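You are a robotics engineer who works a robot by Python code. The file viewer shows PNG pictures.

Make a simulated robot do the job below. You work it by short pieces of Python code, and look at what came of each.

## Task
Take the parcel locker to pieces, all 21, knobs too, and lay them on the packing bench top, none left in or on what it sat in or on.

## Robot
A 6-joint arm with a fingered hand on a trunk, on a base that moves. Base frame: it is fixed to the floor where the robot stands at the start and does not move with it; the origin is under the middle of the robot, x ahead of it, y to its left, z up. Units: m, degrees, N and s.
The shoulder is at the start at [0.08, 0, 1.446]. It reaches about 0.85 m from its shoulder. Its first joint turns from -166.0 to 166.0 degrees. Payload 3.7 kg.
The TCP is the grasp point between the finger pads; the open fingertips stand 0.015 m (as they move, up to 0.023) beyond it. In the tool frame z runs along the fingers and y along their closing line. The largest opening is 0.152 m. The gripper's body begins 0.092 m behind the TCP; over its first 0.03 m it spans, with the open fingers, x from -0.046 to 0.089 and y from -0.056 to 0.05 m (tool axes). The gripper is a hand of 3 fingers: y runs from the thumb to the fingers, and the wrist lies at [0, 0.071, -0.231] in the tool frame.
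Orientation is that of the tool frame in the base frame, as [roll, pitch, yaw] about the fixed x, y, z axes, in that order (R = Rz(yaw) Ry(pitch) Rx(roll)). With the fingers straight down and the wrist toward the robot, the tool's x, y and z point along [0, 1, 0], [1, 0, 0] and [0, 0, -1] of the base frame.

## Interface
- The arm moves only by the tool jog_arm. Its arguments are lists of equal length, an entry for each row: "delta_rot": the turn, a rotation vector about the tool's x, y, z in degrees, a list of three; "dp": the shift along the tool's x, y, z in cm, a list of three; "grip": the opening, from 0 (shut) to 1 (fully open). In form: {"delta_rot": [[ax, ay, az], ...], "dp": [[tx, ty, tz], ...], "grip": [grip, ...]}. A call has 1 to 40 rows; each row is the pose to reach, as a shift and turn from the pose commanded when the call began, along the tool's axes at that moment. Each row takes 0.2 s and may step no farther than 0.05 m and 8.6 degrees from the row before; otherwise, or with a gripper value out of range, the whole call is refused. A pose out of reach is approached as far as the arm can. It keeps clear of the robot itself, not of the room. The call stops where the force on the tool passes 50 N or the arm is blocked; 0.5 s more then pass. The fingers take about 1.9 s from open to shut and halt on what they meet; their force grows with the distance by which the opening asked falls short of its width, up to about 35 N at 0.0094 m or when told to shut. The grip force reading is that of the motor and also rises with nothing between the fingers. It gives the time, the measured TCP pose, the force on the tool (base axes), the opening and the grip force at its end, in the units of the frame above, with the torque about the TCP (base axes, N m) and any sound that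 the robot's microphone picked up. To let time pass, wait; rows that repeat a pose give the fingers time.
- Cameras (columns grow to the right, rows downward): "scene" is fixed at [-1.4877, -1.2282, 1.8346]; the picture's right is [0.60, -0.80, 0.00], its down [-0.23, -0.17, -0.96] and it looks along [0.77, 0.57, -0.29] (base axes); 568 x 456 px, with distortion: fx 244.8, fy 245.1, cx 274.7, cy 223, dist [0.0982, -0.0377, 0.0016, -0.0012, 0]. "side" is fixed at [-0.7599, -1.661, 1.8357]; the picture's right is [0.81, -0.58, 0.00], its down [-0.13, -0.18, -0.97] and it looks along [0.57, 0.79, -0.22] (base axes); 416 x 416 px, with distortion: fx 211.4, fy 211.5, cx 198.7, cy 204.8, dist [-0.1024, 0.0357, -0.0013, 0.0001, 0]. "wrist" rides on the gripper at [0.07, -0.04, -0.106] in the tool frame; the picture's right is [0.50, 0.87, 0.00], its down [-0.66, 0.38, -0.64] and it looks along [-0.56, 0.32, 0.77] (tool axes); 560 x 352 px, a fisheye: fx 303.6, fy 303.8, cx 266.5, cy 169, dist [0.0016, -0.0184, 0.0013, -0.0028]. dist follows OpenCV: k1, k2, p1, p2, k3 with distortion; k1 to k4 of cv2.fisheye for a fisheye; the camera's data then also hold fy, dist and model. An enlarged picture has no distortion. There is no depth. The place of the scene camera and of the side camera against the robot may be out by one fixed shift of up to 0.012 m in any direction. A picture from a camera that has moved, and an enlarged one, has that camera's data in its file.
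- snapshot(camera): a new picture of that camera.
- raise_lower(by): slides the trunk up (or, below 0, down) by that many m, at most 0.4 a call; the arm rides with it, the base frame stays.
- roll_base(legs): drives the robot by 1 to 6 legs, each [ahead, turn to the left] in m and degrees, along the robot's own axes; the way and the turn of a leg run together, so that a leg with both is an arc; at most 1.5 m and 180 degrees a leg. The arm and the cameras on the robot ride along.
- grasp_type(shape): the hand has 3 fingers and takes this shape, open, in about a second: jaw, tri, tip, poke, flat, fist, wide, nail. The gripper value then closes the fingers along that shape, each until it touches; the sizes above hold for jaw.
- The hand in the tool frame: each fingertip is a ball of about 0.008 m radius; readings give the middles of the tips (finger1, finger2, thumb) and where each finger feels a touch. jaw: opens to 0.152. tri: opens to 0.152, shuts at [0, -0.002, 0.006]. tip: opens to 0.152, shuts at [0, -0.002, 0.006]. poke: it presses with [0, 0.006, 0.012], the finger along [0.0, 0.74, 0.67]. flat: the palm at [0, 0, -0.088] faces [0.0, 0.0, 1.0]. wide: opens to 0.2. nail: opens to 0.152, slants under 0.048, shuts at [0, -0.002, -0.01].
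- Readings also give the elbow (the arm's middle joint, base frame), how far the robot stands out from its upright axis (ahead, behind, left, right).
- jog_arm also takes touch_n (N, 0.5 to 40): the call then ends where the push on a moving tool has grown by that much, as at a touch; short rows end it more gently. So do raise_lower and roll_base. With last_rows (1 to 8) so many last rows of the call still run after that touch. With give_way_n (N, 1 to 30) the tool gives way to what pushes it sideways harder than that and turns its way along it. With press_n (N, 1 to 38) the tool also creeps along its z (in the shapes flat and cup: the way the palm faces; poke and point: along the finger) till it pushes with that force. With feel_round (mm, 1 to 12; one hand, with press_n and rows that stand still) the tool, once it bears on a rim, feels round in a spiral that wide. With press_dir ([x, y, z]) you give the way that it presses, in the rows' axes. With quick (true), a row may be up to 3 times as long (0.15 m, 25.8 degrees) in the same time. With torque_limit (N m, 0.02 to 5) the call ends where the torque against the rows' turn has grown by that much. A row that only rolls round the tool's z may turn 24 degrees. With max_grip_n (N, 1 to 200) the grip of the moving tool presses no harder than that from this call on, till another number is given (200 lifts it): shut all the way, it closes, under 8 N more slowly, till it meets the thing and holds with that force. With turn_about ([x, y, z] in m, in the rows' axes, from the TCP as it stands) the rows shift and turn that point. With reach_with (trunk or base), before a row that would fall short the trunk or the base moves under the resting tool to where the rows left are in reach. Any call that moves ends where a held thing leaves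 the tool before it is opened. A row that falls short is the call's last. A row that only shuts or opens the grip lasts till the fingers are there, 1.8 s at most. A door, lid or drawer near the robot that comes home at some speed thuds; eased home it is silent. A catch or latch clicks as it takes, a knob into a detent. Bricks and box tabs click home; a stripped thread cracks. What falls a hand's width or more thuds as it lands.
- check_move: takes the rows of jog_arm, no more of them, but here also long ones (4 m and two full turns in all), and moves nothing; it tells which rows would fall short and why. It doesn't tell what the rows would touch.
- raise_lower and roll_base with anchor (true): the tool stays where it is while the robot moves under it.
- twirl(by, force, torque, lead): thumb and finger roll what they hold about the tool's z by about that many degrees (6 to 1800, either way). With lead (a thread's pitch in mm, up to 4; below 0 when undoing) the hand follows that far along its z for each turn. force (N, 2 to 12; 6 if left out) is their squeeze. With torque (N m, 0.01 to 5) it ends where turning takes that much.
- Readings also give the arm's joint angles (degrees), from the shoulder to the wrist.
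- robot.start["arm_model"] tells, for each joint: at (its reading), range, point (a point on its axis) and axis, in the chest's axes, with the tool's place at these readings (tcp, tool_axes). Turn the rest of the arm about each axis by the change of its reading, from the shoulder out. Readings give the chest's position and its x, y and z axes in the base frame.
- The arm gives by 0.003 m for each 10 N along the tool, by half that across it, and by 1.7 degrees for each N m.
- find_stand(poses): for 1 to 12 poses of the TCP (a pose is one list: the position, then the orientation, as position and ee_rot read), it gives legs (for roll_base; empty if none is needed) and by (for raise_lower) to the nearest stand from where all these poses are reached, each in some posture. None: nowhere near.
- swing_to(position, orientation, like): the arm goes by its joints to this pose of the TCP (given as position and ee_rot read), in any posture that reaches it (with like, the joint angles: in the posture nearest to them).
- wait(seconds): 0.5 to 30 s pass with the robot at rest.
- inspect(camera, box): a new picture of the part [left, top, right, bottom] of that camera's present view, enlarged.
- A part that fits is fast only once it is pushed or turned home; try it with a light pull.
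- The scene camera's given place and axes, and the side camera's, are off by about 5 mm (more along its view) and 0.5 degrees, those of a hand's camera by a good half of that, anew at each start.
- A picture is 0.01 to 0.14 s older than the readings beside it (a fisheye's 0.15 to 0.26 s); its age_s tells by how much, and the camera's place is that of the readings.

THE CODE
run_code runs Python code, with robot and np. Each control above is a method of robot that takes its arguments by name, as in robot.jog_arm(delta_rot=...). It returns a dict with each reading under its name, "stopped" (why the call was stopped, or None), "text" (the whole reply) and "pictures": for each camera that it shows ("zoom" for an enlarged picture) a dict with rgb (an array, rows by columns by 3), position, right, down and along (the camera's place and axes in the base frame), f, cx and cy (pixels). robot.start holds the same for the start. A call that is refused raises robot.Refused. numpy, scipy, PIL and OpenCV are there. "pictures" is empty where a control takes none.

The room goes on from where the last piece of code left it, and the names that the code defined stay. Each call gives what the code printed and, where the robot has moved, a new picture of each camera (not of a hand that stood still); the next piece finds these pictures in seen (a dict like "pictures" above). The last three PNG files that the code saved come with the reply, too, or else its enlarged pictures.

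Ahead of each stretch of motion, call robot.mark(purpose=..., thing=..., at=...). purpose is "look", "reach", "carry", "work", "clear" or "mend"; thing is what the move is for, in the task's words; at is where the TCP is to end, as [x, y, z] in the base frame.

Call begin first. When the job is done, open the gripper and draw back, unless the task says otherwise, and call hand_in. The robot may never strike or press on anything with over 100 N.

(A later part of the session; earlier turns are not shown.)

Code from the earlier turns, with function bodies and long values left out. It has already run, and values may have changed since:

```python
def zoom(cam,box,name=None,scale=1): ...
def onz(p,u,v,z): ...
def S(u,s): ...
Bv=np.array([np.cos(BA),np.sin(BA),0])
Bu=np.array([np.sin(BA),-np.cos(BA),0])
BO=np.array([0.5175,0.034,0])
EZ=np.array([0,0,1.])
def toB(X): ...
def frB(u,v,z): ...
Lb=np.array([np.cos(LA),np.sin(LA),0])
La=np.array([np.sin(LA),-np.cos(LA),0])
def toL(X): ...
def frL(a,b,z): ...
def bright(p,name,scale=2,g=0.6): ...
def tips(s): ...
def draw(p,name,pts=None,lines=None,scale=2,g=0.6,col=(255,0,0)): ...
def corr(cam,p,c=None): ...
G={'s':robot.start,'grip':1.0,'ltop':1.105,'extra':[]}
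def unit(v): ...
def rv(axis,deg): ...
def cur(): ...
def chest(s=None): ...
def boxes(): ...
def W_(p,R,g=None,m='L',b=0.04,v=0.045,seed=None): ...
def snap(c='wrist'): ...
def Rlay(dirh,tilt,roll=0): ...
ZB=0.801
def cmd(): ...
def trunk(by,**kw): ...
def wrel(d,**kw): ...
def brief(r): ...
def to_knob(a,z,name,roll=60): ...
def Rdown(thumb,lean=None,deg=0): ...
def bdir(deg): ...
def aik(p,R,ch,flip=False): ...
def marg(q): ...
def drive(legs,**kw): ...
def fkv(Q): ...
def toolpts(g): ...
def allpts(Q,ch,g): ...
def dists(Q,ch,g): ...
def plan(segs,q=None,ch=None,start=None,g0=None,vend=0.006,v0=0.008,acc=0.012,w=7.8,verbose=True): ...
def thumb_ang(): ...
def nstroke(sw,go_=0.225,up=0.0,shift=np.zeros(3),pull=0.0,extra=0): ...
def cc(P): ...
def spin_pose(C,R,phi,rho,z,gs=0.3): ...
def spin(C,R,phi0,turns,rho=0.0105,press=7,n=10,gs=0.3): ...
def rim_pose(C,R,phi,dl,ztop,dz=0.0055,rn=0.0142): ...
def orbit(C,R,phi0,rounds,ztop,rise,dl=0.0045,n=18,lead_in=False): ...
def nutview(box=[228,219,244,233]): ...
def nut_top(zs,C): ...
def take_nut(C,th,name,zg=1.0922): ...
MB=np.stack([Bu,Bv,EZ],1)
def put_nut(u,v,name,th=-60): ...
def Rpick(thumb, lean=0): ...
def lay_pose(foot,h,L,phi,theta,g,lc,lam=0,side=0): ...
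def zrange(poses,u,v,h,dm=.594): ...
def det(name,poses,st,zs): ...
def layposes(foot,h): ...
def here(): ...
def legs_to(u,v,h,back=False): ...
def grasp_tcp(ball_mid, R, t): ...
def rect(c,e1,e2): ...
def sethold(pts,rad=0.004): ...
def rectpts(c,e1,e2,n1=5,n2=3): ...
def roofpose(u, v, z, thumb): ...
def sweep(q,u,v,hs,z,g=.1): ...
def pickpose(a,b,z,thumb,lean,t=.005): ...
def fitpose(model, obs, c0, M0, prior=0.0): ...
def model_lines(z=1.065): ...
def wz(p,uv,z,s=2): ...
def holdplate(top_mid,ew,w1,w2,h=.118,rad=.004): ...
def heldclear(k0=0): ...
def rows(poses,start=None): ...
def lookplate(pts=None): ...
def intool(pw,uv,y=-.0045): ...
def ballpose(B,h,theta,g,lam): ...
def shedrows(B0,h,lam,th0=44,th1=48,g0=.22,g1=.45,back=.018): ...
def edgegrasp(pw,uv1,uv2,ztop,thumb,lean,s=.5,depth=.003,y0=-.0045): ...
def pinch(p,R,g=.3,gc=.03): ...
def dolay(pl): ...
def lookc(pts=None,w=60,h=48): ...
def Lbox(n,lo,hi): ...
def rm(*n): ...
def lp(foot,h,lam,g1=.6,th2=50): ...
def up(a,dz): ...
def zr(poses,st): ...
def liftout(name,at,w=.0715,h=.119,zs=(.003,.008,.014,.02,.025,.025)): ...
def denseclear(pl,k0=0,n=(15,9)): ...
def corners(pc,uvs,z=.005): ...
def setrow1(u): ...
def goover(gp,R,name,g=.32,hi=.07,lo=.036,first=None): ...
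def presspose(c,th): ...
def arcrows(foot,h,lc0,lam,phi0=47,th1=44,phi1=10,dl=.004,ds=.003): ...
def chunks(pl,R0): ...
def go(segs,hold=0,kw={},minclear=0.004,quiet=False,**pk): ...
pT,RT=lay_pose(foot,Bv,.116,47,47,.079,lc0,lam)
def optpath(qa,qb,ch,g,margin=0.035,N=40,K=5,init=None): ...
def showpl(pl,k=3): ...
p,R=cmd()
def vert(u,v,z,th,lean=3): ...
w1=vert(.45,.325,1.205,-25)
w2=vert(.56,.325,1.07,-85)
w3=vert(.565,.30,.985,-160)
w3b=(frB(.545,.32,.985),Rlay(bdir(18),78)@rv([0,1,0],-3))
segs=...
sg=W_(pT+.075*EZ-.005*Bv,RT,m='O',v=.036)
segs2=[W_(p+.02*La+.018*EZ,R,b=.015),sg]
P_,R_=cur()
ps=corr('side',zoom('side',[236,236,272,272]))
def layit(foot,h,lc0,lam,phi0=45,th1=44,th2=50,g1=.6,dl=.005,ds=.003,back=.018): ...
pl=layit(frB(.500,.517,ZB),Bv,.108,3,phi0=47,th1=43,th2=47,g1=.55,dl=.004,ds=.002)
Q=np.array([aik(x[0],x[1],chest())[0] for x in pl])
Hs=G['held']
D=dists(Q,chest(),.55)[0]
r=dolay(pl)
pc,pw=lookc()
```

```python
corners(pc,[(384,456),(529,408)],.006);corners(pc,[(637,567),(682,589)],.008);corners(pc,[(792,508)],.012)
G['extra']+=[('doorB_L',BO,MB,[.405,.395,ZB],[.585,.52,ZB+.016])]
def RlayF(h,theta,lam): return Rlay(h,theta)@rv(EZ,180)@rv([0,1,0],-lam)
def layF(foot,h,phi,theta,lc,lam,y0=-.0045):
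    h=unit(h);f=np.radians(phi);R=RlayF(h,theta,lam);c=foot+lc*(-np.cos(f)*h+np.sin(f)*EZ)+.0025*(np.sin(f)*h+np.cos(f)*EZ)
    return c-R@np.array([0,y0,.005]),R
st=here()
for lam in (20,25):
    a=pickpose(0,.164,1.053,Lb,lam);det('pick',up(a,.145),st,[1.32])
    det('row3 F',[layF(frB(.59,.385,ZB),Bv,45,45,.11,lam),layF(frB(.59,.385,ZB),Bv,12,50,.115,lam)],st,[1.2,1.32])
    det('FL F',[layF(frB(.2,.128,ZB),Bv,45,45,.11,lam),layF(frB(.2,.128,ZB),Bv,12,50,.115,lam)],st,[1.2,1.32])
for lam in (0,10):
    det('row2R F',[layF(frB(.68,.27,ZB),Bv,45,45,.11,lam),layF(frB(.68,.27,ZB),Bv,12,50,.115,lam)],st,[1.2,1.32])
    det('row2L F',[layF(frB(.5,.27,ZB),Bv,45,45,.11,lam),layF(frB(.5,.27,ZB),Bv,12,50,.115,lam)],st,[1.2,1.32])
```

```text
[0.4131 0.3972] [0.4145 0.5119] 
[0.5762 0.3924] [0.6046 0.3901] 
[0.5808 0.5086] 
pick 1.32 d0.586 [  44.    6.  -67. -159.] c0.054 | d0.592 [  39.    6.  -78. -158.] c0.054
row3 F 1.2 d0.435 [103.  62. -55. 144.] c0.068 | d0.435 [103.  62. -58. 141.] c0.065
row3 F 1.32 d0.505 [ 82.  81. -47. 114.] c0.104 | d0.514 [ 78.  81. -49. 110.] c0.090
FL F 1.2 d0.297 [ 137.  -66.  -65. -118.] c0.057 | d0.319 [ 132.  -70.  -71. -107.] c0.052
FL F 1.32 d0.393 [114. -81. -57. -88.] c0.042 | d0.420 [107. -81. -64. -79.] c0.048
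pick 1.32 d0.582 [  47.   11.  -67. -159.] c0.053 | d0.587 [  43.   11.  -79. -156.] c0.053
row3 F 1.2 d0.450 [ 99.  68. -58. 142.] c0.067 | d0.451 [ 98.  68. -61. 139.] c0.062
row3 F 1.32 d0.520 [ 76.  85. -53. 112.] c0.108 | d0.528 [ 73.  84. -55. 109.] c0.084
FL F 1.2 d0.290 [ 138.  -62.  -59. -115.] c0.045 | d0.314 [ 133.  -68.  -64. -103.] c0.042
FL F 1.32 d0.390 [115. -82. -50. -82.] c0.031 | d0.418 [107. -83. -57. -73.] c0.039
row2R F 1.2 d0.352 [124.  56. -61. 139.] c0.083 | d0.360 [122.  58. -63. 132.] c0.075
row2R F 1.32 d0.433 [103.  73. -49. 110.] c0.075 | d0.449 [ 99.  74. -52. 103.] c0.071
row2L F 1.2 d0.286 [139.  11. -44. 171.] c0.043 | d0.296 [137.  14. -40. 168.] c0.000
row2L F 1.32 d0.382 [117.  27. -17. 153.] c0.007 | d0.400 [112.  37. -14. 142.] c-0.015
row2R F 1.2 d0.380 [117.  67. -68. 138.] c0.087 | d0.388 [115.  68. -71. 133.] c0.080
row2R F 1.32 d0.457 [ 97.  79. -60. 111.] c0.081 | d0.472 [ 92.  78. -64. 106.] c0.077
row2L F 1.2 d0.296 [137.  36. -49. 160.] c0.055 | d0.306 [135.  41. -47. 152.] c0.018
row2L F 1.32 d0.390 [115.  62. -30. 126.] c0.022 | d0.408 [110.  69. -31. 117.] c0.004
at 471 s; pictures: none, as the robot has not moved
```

```python
_d0=dists
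def dists(Q,ch,g):
    D,x,R=_d0(Q,ch,g)
    if G['held'] is not None:
        P,rad,_,_=allpts(Q,ch,g);n=len(G['held'][0])
        d=np.linalg.norm(P[:,-n:,None]-P[:,None,:12],axis=3)-rad[None,None,:12]
        D[:,-n:,-1]=np.minimum(D[:,-n:,-1],d.min(2)-rad[-n:])
    return D,x,R
def holdplate(top_mid,ew,w1,w2,h=.118,rad=.004):
    sethold([top_mid+a*ew-z*EZ for a in np.linspace(-w1,w2,5 if w1<.1 else 11) for z in np.linspace(0,h,3)],rad)
    p,R=cur();G['plate']=dict(top=R.T@(top_mid-p),ew=R.T@ew,dn=R.T@(-EZ),w1=w1,w2=w2,h=h)
gB,RB=pickpose(-.002,.163,1.052,Lb,24,.005)
segs,pl=goover(gB,RB,'',first=.03*EZ-.015*Bv+.008*Bu,hi=.065,lo=.04);showpl(pl)
```

```text
{'n': 30, 'err': 0.0, 'margin': array([146.,  54.,  41., 141.,  15.,  14.]), 'clear': (0.016, 'cam/locker', 0), 'free': (0.015, 'knuckle/wallbox', 27), 'minq5': 72, 'qend': array([  -9.,   68.,   48.,   10.,  -72., -158.])}
0 [0.501 0.415 0.857] z [ 0.05  0.68 -0.73] thumb [ 0.   -0.73 -0.68] [ 10.  46.  43.  -2. -87.   0.] 
3 [0.499 0.407 0.9  ] z [-0.07  0.69 -0.72] thumb [ 0.13 -0.71 -0.69] [ 12.  43.  59.  -1. -98. -12.] 
6 [0.479 0.41  0.938] z [-0.33  0.66 -0.68] thumb [ 0.37 -0.57 -0.73] [  15.   44.   63.    1. -100.  -35.] 
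9 [0.461 0.409 0.976] z [-0.53  0.58 -0.62] thumb [ 0.55 -0.31 -0.77] [ 17.  46.  66.   5. -99. -57.] 
12 [0.442 0.407 1.016] z [-0.68  0.47 -0.56] thumb [ 0.64  0.02 -0.76] [ 18.  48.  68.   9. -95. -77.] 
15 [0.421 0.402 1.062] z [-0.77  0.33 -0.54] thumb [ 0.64  0.36 -0.68] [ 18.  51.  70.  15. -93. -95.] 
18 [0.389 0.393 1.113] z [-0.8   0.18 -0.57] thumb [ 0.52  0.67 -0.53] [  16.   55.   72.   20.  -92. -112.] 
21 [0.335 0.379 1.146] z [-0.77  0.01 -0.64] thumb [ 0.32  0.87 -0.36] [  11.   60.   70.   23.  -92. -128.] 
24 [0.261 0.361 1.14 ] z [-0.6  -0.15 -0.79] thumb [ 0.09  0.96 -0.26] [   0.   66.   61.   19.  -91. -143.] 
27 [0.204 0.388 1.124] z [-0.42 -0.06 -0.9 ] thumb [-0.07  1.   -0.03] [  -8.   70.   50.   11.  -76. -156.]
at 471 s; pictures: none, as the robot has not moved
```

```python
segs,pl=goover(gB-.002*Lb,RB,'',g=.28,first=.03*EZ-.015*Bv+.008*Bu,hi=.062,lo=.04)
robot.mark(purpose='reach',thing='upper back panel of the parcel locker',at=[float(x) for x in gB])
r=go(segs,hold=2,w=7.5,quiet=True);brief(r)
pw=corr('wrist',snap('wrist'));draw(pw,'w.png',lines=[[frL(-.172,.164,1.063),frL(.172,.164,1.063)]])
ps=corr('side',zoom('side',[222,212,262,252]));draw(ps,'a.png',pts=tips(r))
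```

```text
{'n': 29, 'err': 0.0, 'margin': array([150.,  55.,  42., 154.,   8.,  14.]), 'clear': (0.016, 'cam/locker', 0), 'free': (0.018, 'knuckle/wallbox', 26), 'minq5': 72, 'qend': array([  -9.,   67.,   49.,   10.,  -72., -158.])}
None 476.8 L [-0.002   0.1592  1.095 ] F [-0.5136  0.3824 -0.4   ] M [ 0.0025 -0.0097  0.02  ] w 0.0424 0.0 []
at 477 s; pictures: scene, wrist, side, w.png, a.png
```

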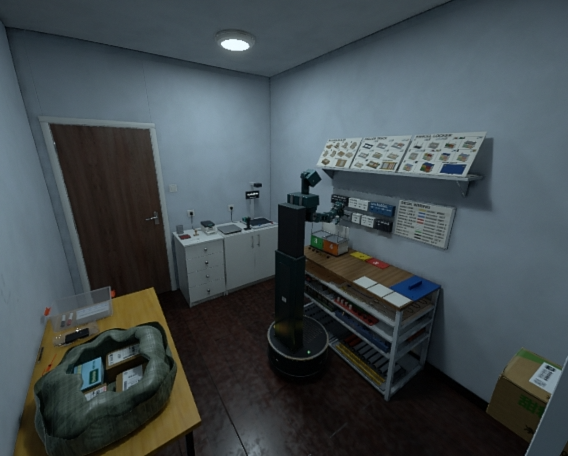

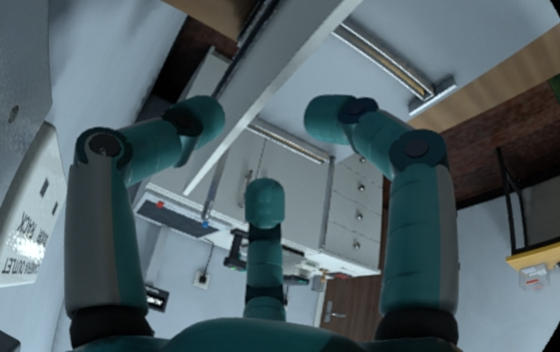

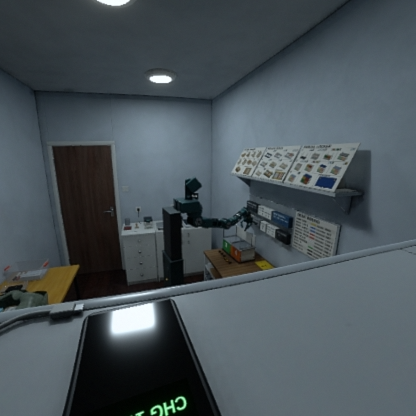

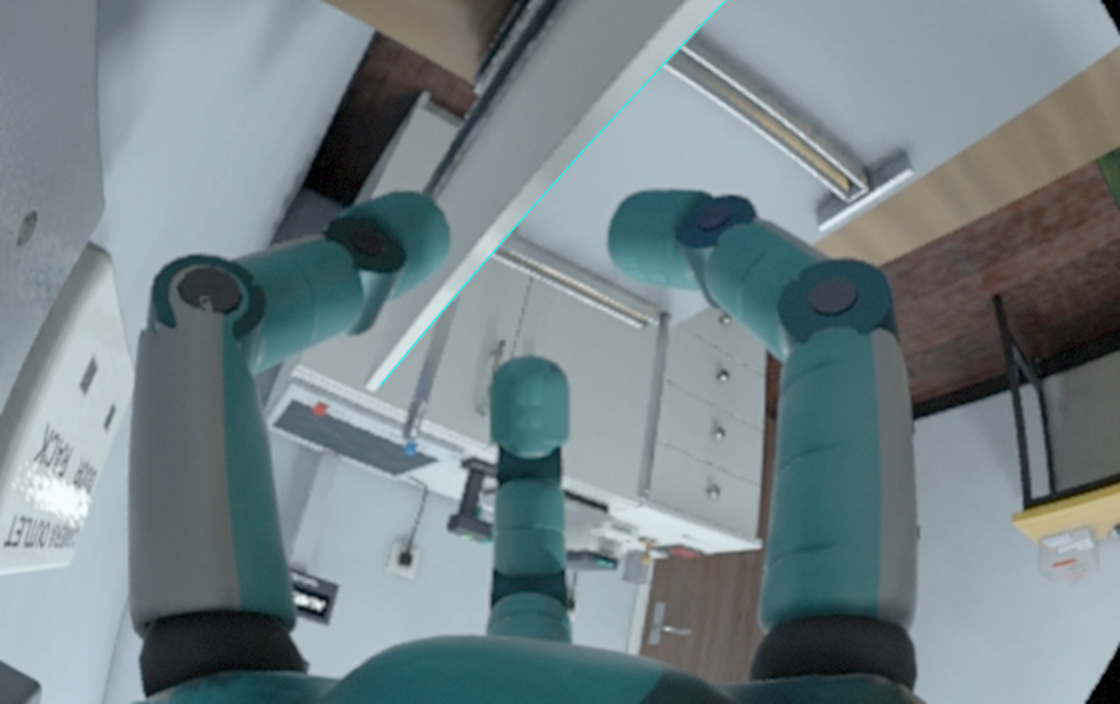

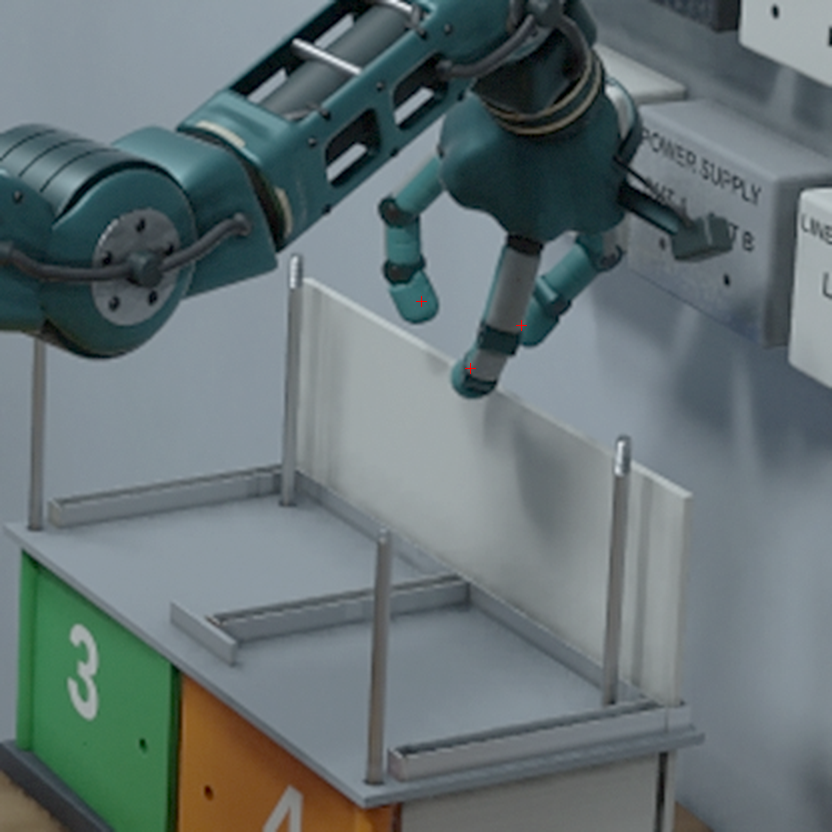

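```python
A=onz(pw,S(372,2),S(388,2),1.063);B=onz(pw,S(708,2),S(2,2),1.063);print(toL(A),toL(B))
s=(-.002-toL(A)[0])/(toL(B)[0]-toL(A)[0])
gB,RB=edgegrasp(pw,(372,388),(708,2),1.063,Lb,24,s=s,depth=.0065)
r=pinch(gB,RB,g=.28,gc=0.0)
foot=frB(.59,.386,ZB);lam=24;lc0=.109
pT,RT=lay_pose(foot,Bv,.12,45,45,.079,lc0,lam)
if r['finger_force']>15 and np.linalg.norm(r['force'])<5:
    r=liftout('upper back panel of the parcel locker',pT,w=.172,h=.12,zs=(0,.003,.008,.014,.02,.025,.025));rm('backU')
pw=corr('wrist',snap('wrist'));bright(pw,'w.png')
ps=corr('side',zoom('side',[222,212,262,252]));P_,R_=cur();draw(ps,'a.png',pts=P_+G['held'][0]@R_.T)
```

```text
[-0.1804  0.1662  1.063 ] [0.0634 0.166  1.063 ]
ends [-0.1804  0.1662  1.063 ] [0.0634 0.166  1.063 ] len 0.24385069163333814 yaw off -0.04383775944855785
None 478.7 L [0.0019 0.1609 1.0568] F [-0.311  -0.3915  0.9   ] M [0.0097 0.0025 0.02  ] w 0.0424 0.0 []
None 481.2 L [0.0018 0.1604 1.0563] F [-0.6564  0.1382  0.2   ] M [-0.0168 -0.0147 -0.01  ] w 0.0058 35.1 []
[[0.006, 0.003, 0.0054], [-0.0055, 0.0028, 0.0049], [0.0007, -0.0128, 0.0054]] [[0.0027, 0.0, 0.0062], [-0.0027, 0.0006, 0.0053], [0.0001, -0.0082, 0.0057]]
None 483.9 L [0.002  0.1612 1.0813] F [-0.1221  0.0714 -1.7   ] M [-0.0127  0.0484 -0.02  ] w 0.0061 35.1 []
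[[0.006, 0.003, 0.0054], [-0.0055, 0.0028, 0.0049], [0.0007, -0.0128, 0.0054]] [[0.0031, 0.0006, 0.0056], [-0.0026, 0.0002, 0.0049], [-0.001, -0.0085, 0.0056]]
at 484 s; pictures: scene, wrist, side, w.png, a.png
```

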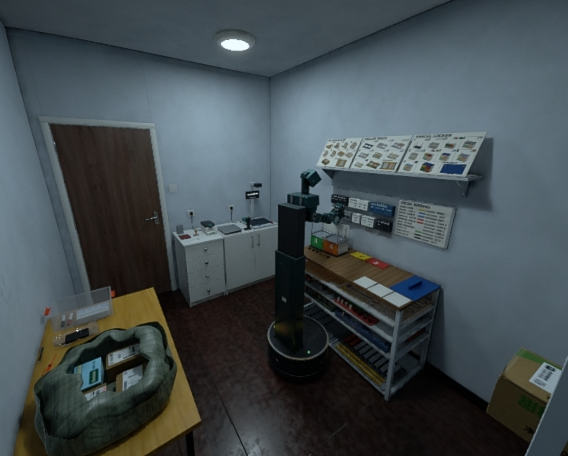

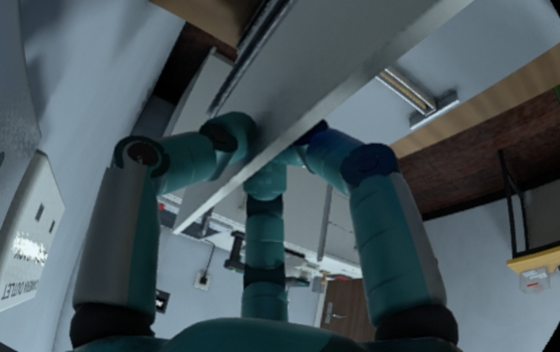

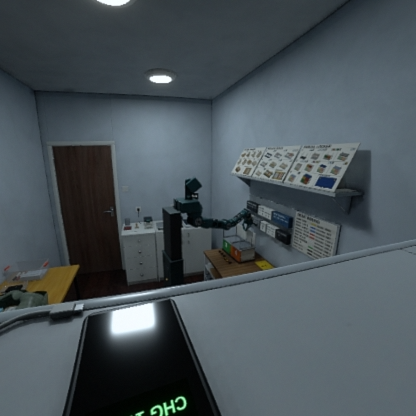

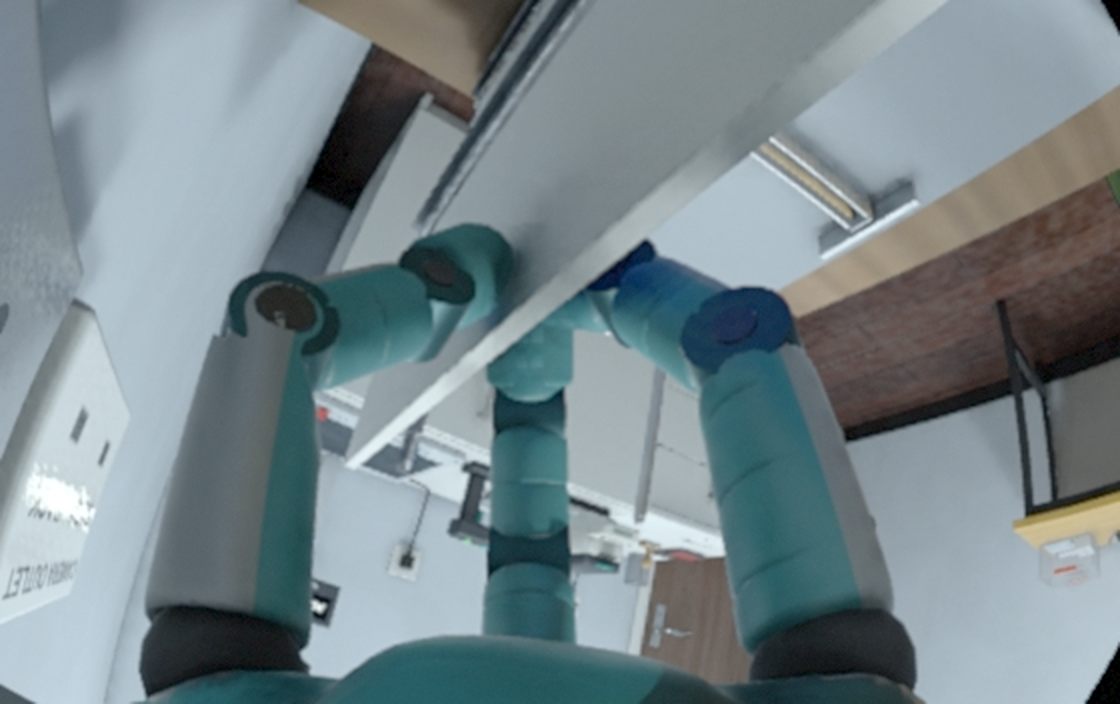

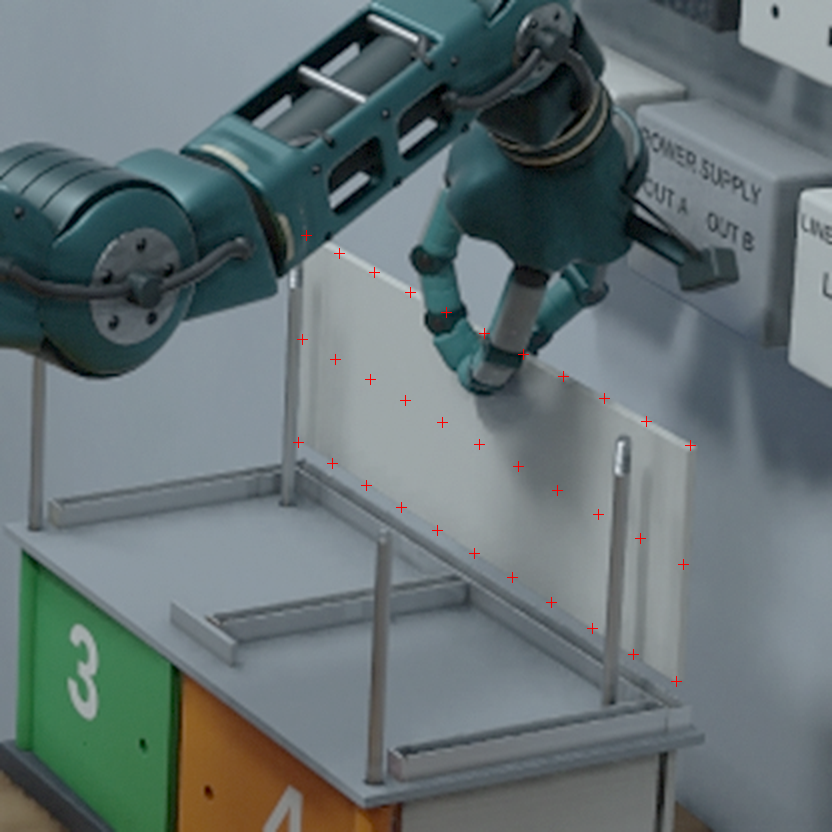

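```python
p,R=cmd();G['upright']=.3
det('end',[(pT+.03*EZ,RT),(pT,RT)],here(),[1.32,1.35])
def selfclear():
    D=dists(G['QR'],chest(),.1)[0];return round(float(D[:,22:,-1].min()),3),int(D[:,22:,-1].min(1).argmin())
sg=W_(pT+.018*EZ-.006*Bv,RT,m='O',v=.036);sg['mg']=.04
segs=[W_(p+.142*EZ+.04*La,R,b=.025,v=.03),sg]
pl=plan(segs,start=cmd(),w=7.5);showpl(pl,3);print(denseclear(pl,7),selfclear())
```

```text
end 1.32 d0.479 [  90.  -19. -112.    6.] c0.067 | d0.492 [  86.  -19. -107.    8.] c0.060
end 1.35 d0.492 [  86.  -19. -107.    8.] c0.067 | d0.507 [  81.  -18. -101.   10.] c0.060
{'n': 45, 'err': 0.0, 'margin': array([140.,  43.,  33., 134.,   5.,  13.]), 'clear': (0.013, 'cam/wallbox', 4), 'free': (0.012, 'held/doorB_R', 43), 'minq5': 71, 'qend': array([  12.,   25.,   90.,  -19., -110.,    6.])}
0 [0.201 0.395 1.094] z [-0.41 -0.04 -0.91] thumb [-0.09  1.    0.  ] [  -8.   68.   48.   10.  -71. -158.] tilt 0
3 [0.224 0.397 1.175] z [-0.41 -0.04 -0.91] thumb [-0.09  1.   -0.  ] [  -6.   76.   48.   11.  -80. -159.] tilt 0
6 [0.271 0.382 1.242] z [-0.41 -0.02 -0.91] thumb [-0.08  1.    0.01] [  -2.   79.   57.   14.  -91. -159.] tilt 0
9 [0.361 0.344 1.225] z [-0.4   0.   -0.92] thumb [-0.  1.  0.] [   7.   69.   80.   17. -105. -158.] tilt 1
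12 [0.448 0.311 1.173] z [-0.41  0.05 -0.91] thumb [0.1  0.99 0.01] [  17.   57.   96.   21. -109. -158.] tilt 0
15 [0.521 0.281 1.128] z [-0.36  0.16 -0.92] thumb [0.36 0.93 0.02] [  24.   47.  109.   14. -110. -155.] tilt 1
18 [0.553 0.273 1.099] z [-0.31  0.24 -0.92] thumb [ 0.62  0.78 -0.  ] [  24.   42.  113.    1. -110. -147.] tilt 1
21 [0.572 0.271 1.075] z [-0.26  0.31 -0.91] thumb [ 0.83  0.56 -0.04] [  24.   38.  114.  -10. -109. -137.] tilt 3
24 [0.584 0.272 1.052] z [-0.21  0.4  -0.89] thumb [ 0.95  0.29 -0.09] [  22.   35.  113.  -20. -109. -123.] tilt 6
27 [0.593 0.277 1.032] z [-0.15  0.51 -0.85] thumb [ 0.99  0.02 -0.17] [  21.   32.  113.  -26. -109. -106.] tilt 12
30 [0.601 0.284 1.013] z [-0.08  0.61 -0.79] thumb [ 0.93 -0.23 -0.27] [  21.   28.  111.  -29. -109.  -88.] tilt 20
33 [0.606 0.293 0.995] z [ 0.01  0.7  -0.71] thumb [ 0.8  -0.43 -0.41] [  20.   26.  109.  -30. -109.  -68.] tilt 28
36 [0.608 0.3   0.974] z [ 0.11  0.75 -0.65] thumb [ 0.61 -0.57 -0.55] [  18.   24.  106.  -28. -109.  -47.] tilt 36
39 [0.604 0.306 0.948] z [ 0.23  0.75 -0.62] thumb [ 0.36 -0.66 -0.66] [  16.   24.  100.  -24. -110.  -24.] tilt 42
42 [0.593 0.306 0.916] z [ 0.36  0.68 -0.63] thumb [ 0.09 -0.7  -0.7 ] [  13.   24.   93.  -21. -110.   -2.] tilt 45
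[('bench', 0.021), ('wallbox', 0.042), ('locker', 0.032), ('rodFR', 0.05), ('doorB_R', 0.014), ('rodR', 0.039), ('doorB_L', 0.016)] (0.078, 27)
at 484 s; pictures: none, as the robot has not moved
```

```python
print(denseclear(pl,4),denseclear(pl,5),denseclear(pl,6))
assert dict(denseclear(pl,4))['rodR']>.008
r=go(segs,hold=1,quiet=True,w=7.5);brief(r);print(r['fingertips'],r.get('touch'))
P_,R_=cur();pc,pw=lookc(P_+G['held'][0]@R_.T,70,56)
ps=corr('side',zoom('side',[236,234,280,278]));draw(ps,'a.png',pts=P_+G['held'][0]@R_.T)
```

```text
[('bench', 0.021), ('wallbox', 0.042), ('locker', 0.032), ('rodFR', 0.05), ('doorB_R', 0.014), ('rodL', 0.014), ('rodR', 0.016), ('doorB_L', 0.016)] [('bench', 0.021), ('wallbox', 0.042), ('locker', 0.032), ('rodFR', 0.05), ('doorB_R', 0.014), ('rodL', 0.033), ('rodR', 0.028), ('doorB_L', 0.016)] [('bench', 0.021), ('wallbox', 0.042), ('locker', 0.032), ('rodFR', 0.05), ('doorB_R', 0.014), ('rodR', 0.039), ('doorB_L', 0.016)]
None 494.1 L [0.3814 0.035  0.9031] F [-0.4883  0.2856 -2.1   ] M [-0.0825 -0.0009  0.02  ] w 0.0061 34.7 []
[[0.0053, 0.0033, 0.0037], [-0.0055, 0.0028, 0.0049], [-0.0008, -0.0118, 0.0057]] [[0.0034, 0.0002, 0.0046], [-0.0027, -0.0001, 0.0051], [-0.0002, -0.0073, 0.0054]]
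at 494 s; pictures: scene, wrist, side, b.png, w.png, a.png
```

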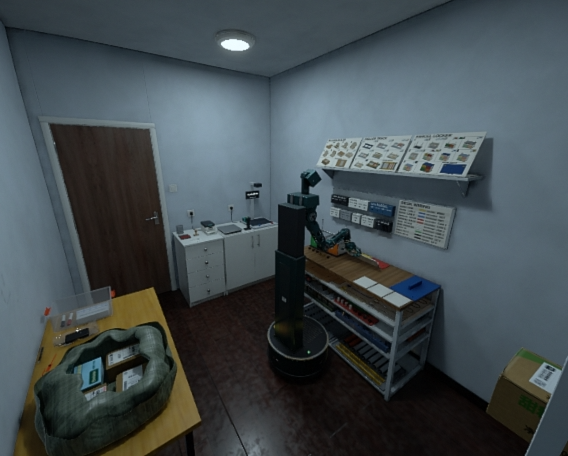

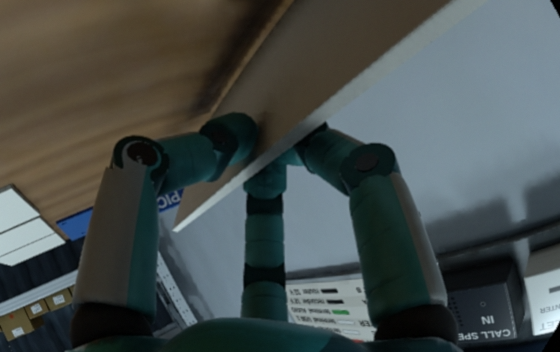

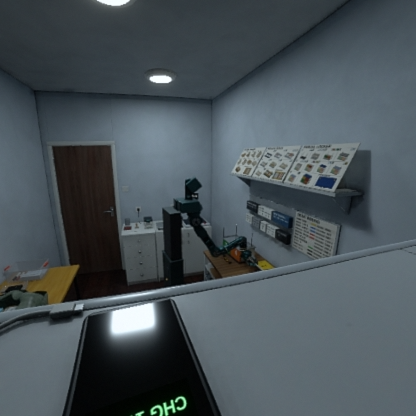

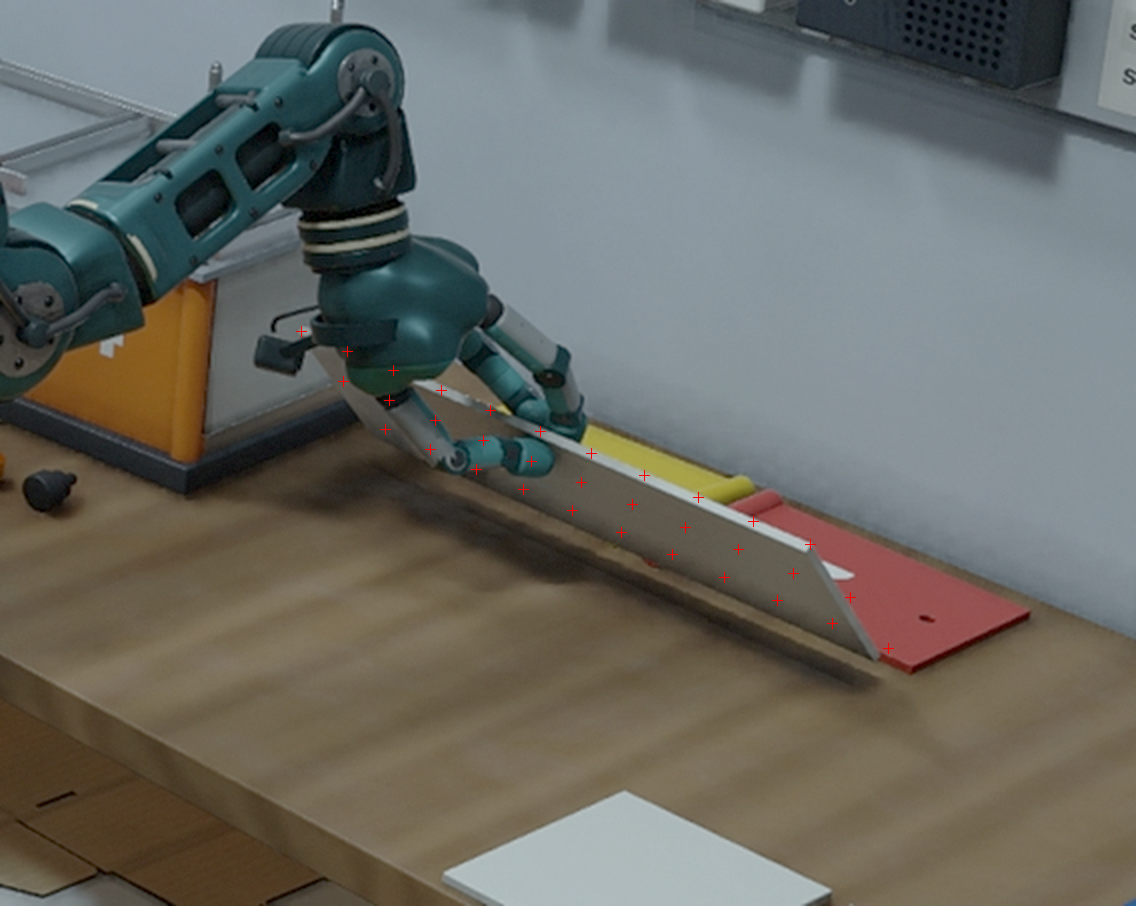

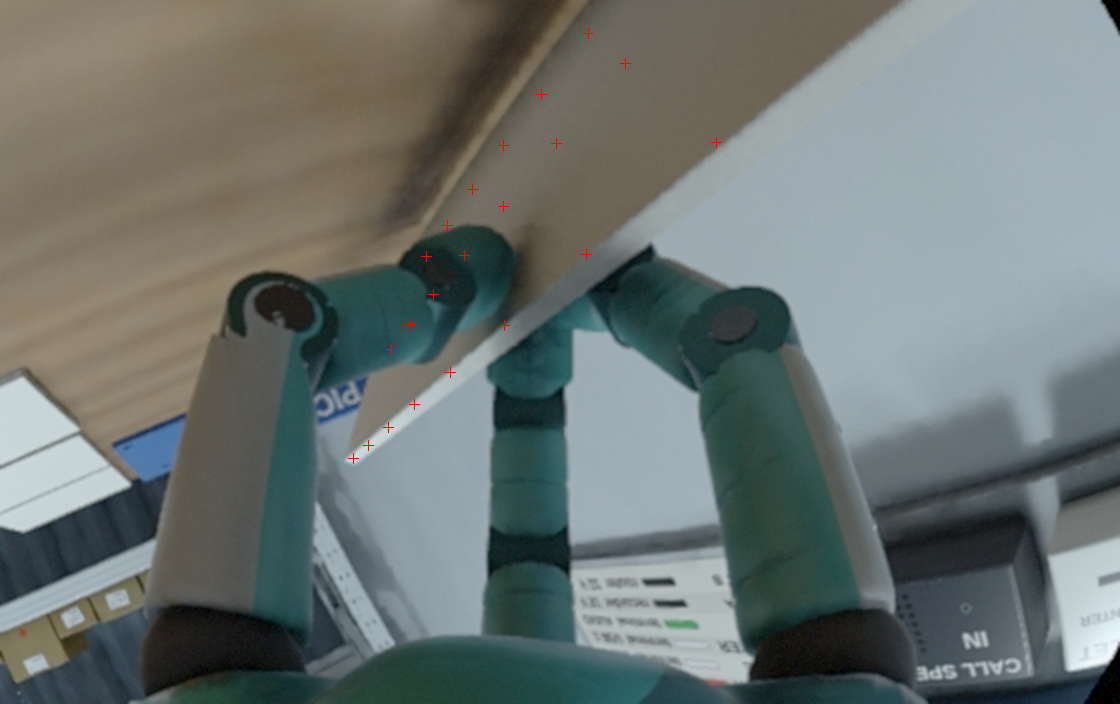

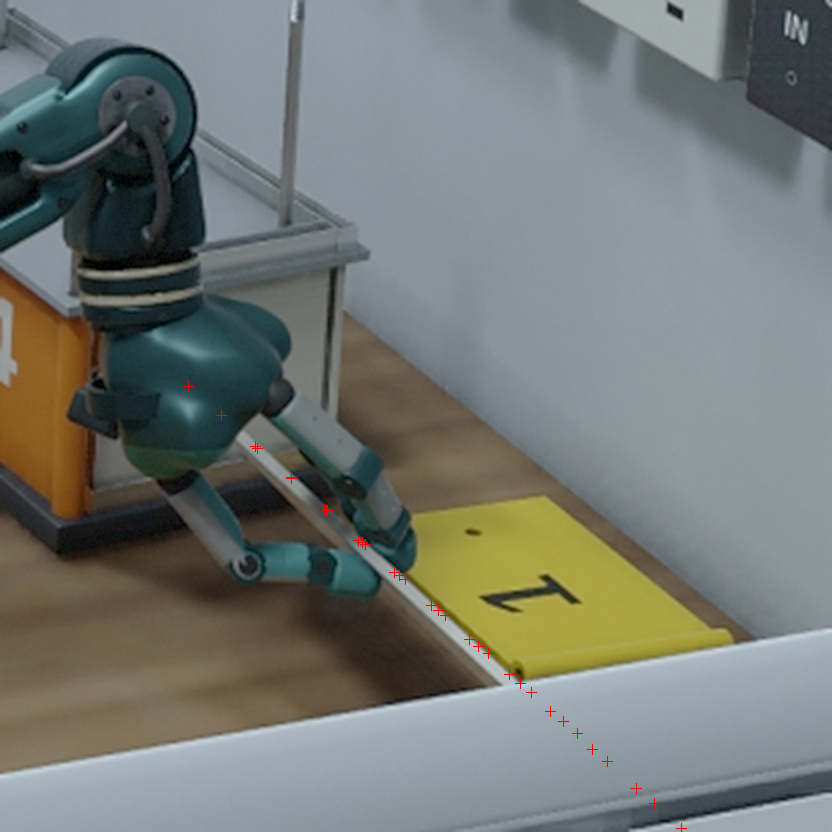

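```python
pl=layit(frB(.59,.388,ZB),Bv,.108,24,phi0=45,th1=44,th2=51,g1=.62,dl=.005,ds=.0045)
r=dolay(pl);pc,pw=lookc(None,70,56)
```

```text
None 498.1 L [0.3811 0.0245 0.8533] F [ 0.1636  0.5597 -0.1   ] M [ 0.0244 -0.0143  0.01  ] w 0.0945 0.1 []
None [0.5907 0.2514 0.8141]
at 498 s; pictures: scene, wrist, side, b.png, w.png
```

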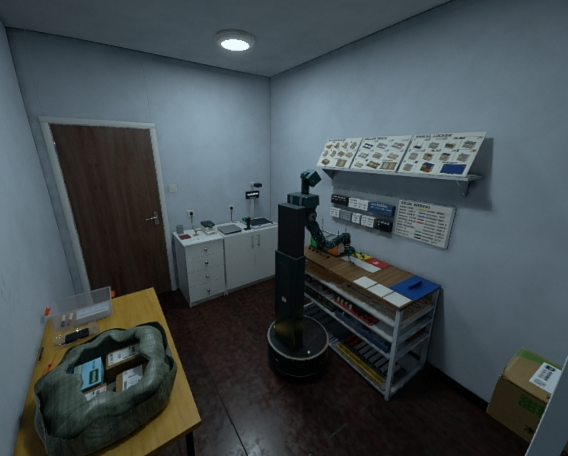

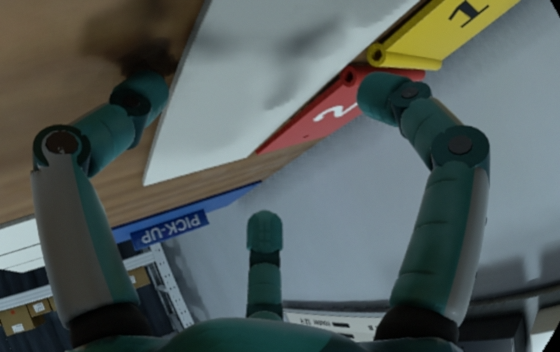

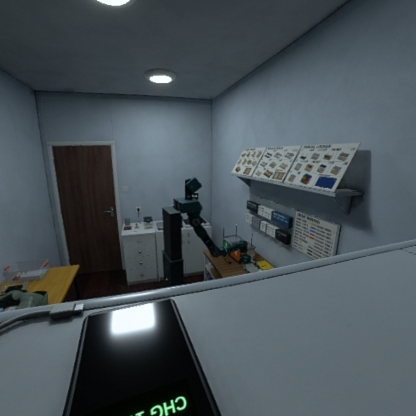

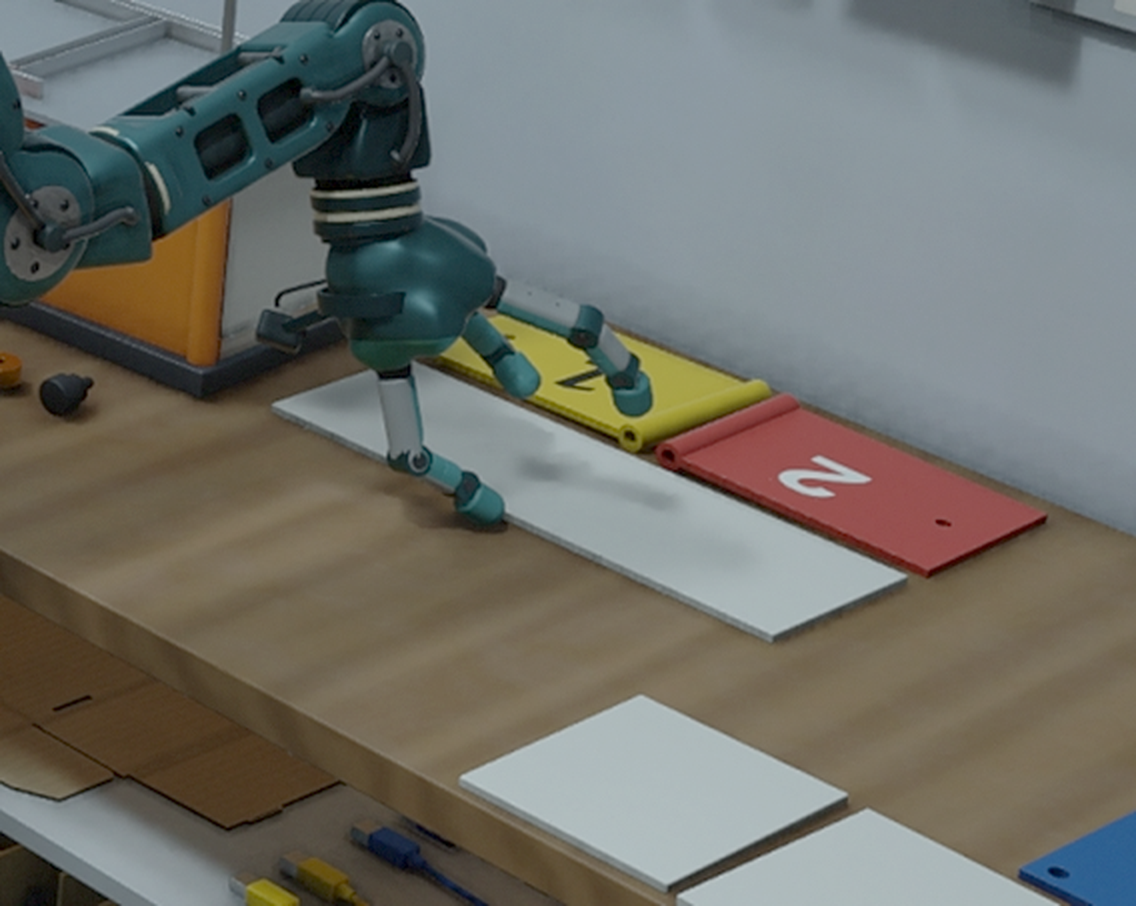

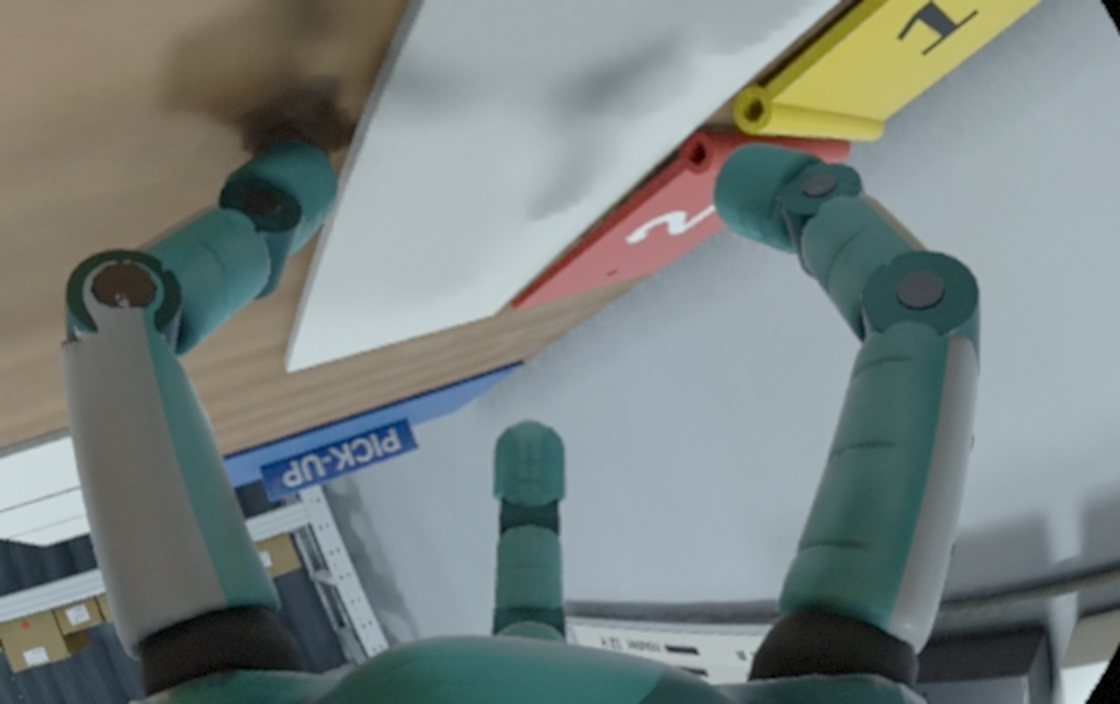

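```python
corners(pc,[(273,404),(772,635),(907,577)]);corners(pc,[(927,570),(1046,515)],.006);corners(pc,[(629,436),(668,456)],.008)
corners(pc,[(1136,533),(900,432)],0)
for uv in [(287,370),(410,10),(515,303)]: print(toB(onz(pw,S(uv[0],2),S(uv[1],2),ZB+.005)))
print(toB(tips(r)[2]))
```

```text
[0.4241 0.2613] [0.7669 0.2627] [0.7668 0.3797] 
[0.769  0.3942] [0.7662 0.5082] 
[0.5738 0.3954] [0.6034 0.392 ] 
[0.8004 0.5413] [0.6486 0.547 ] 
[0.7623 0.2655 0.806 ]
[0.5496 0.2627 0.806 ]
[0.752  0.3925 0.806 ]
[0.5907 0.2514 0.8141]
at 498 s; pictures: none, as the robot has not moved
```

```python
robot.mark(purpose='work',thing='upper back panel of the parcel locker',at=[float(x) for x in cmd()[0]+.028*Bv])
r=wrel([-.003*EZ,-.0035*EZ+.005*Bv,-.0035*EZ+.012*Bv,-.0035*EZ+.02*Bv,-.0035*EZ+.027*Bv,-.0035*EZ+.029*Bv,-.0035*EZ+.029*Bv],quiet=True,touch_n=10);brief(r);print(r.get('touch'),toB(tips(r)[2]))
pc,pw=lookc(None,70,56)
ps=corr('side',zoom('side',[220,220,258,258]));bright(ps,'a.png',2.5)
```

```text
None 500.1 L [0.3833 0.0522 0.8517] F [ 0.3293 -1.2576  1.1   ] M [-0.1502 -0.0186 -0.01  ] w 0.0948 0.1 []
[None, None, [0.0027, -0.0553, 0.0131]] [0.5917 0.2806 0.8124]
at 500 s; pictures: scene, wrist, side, b.png, w.png, a.png
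```

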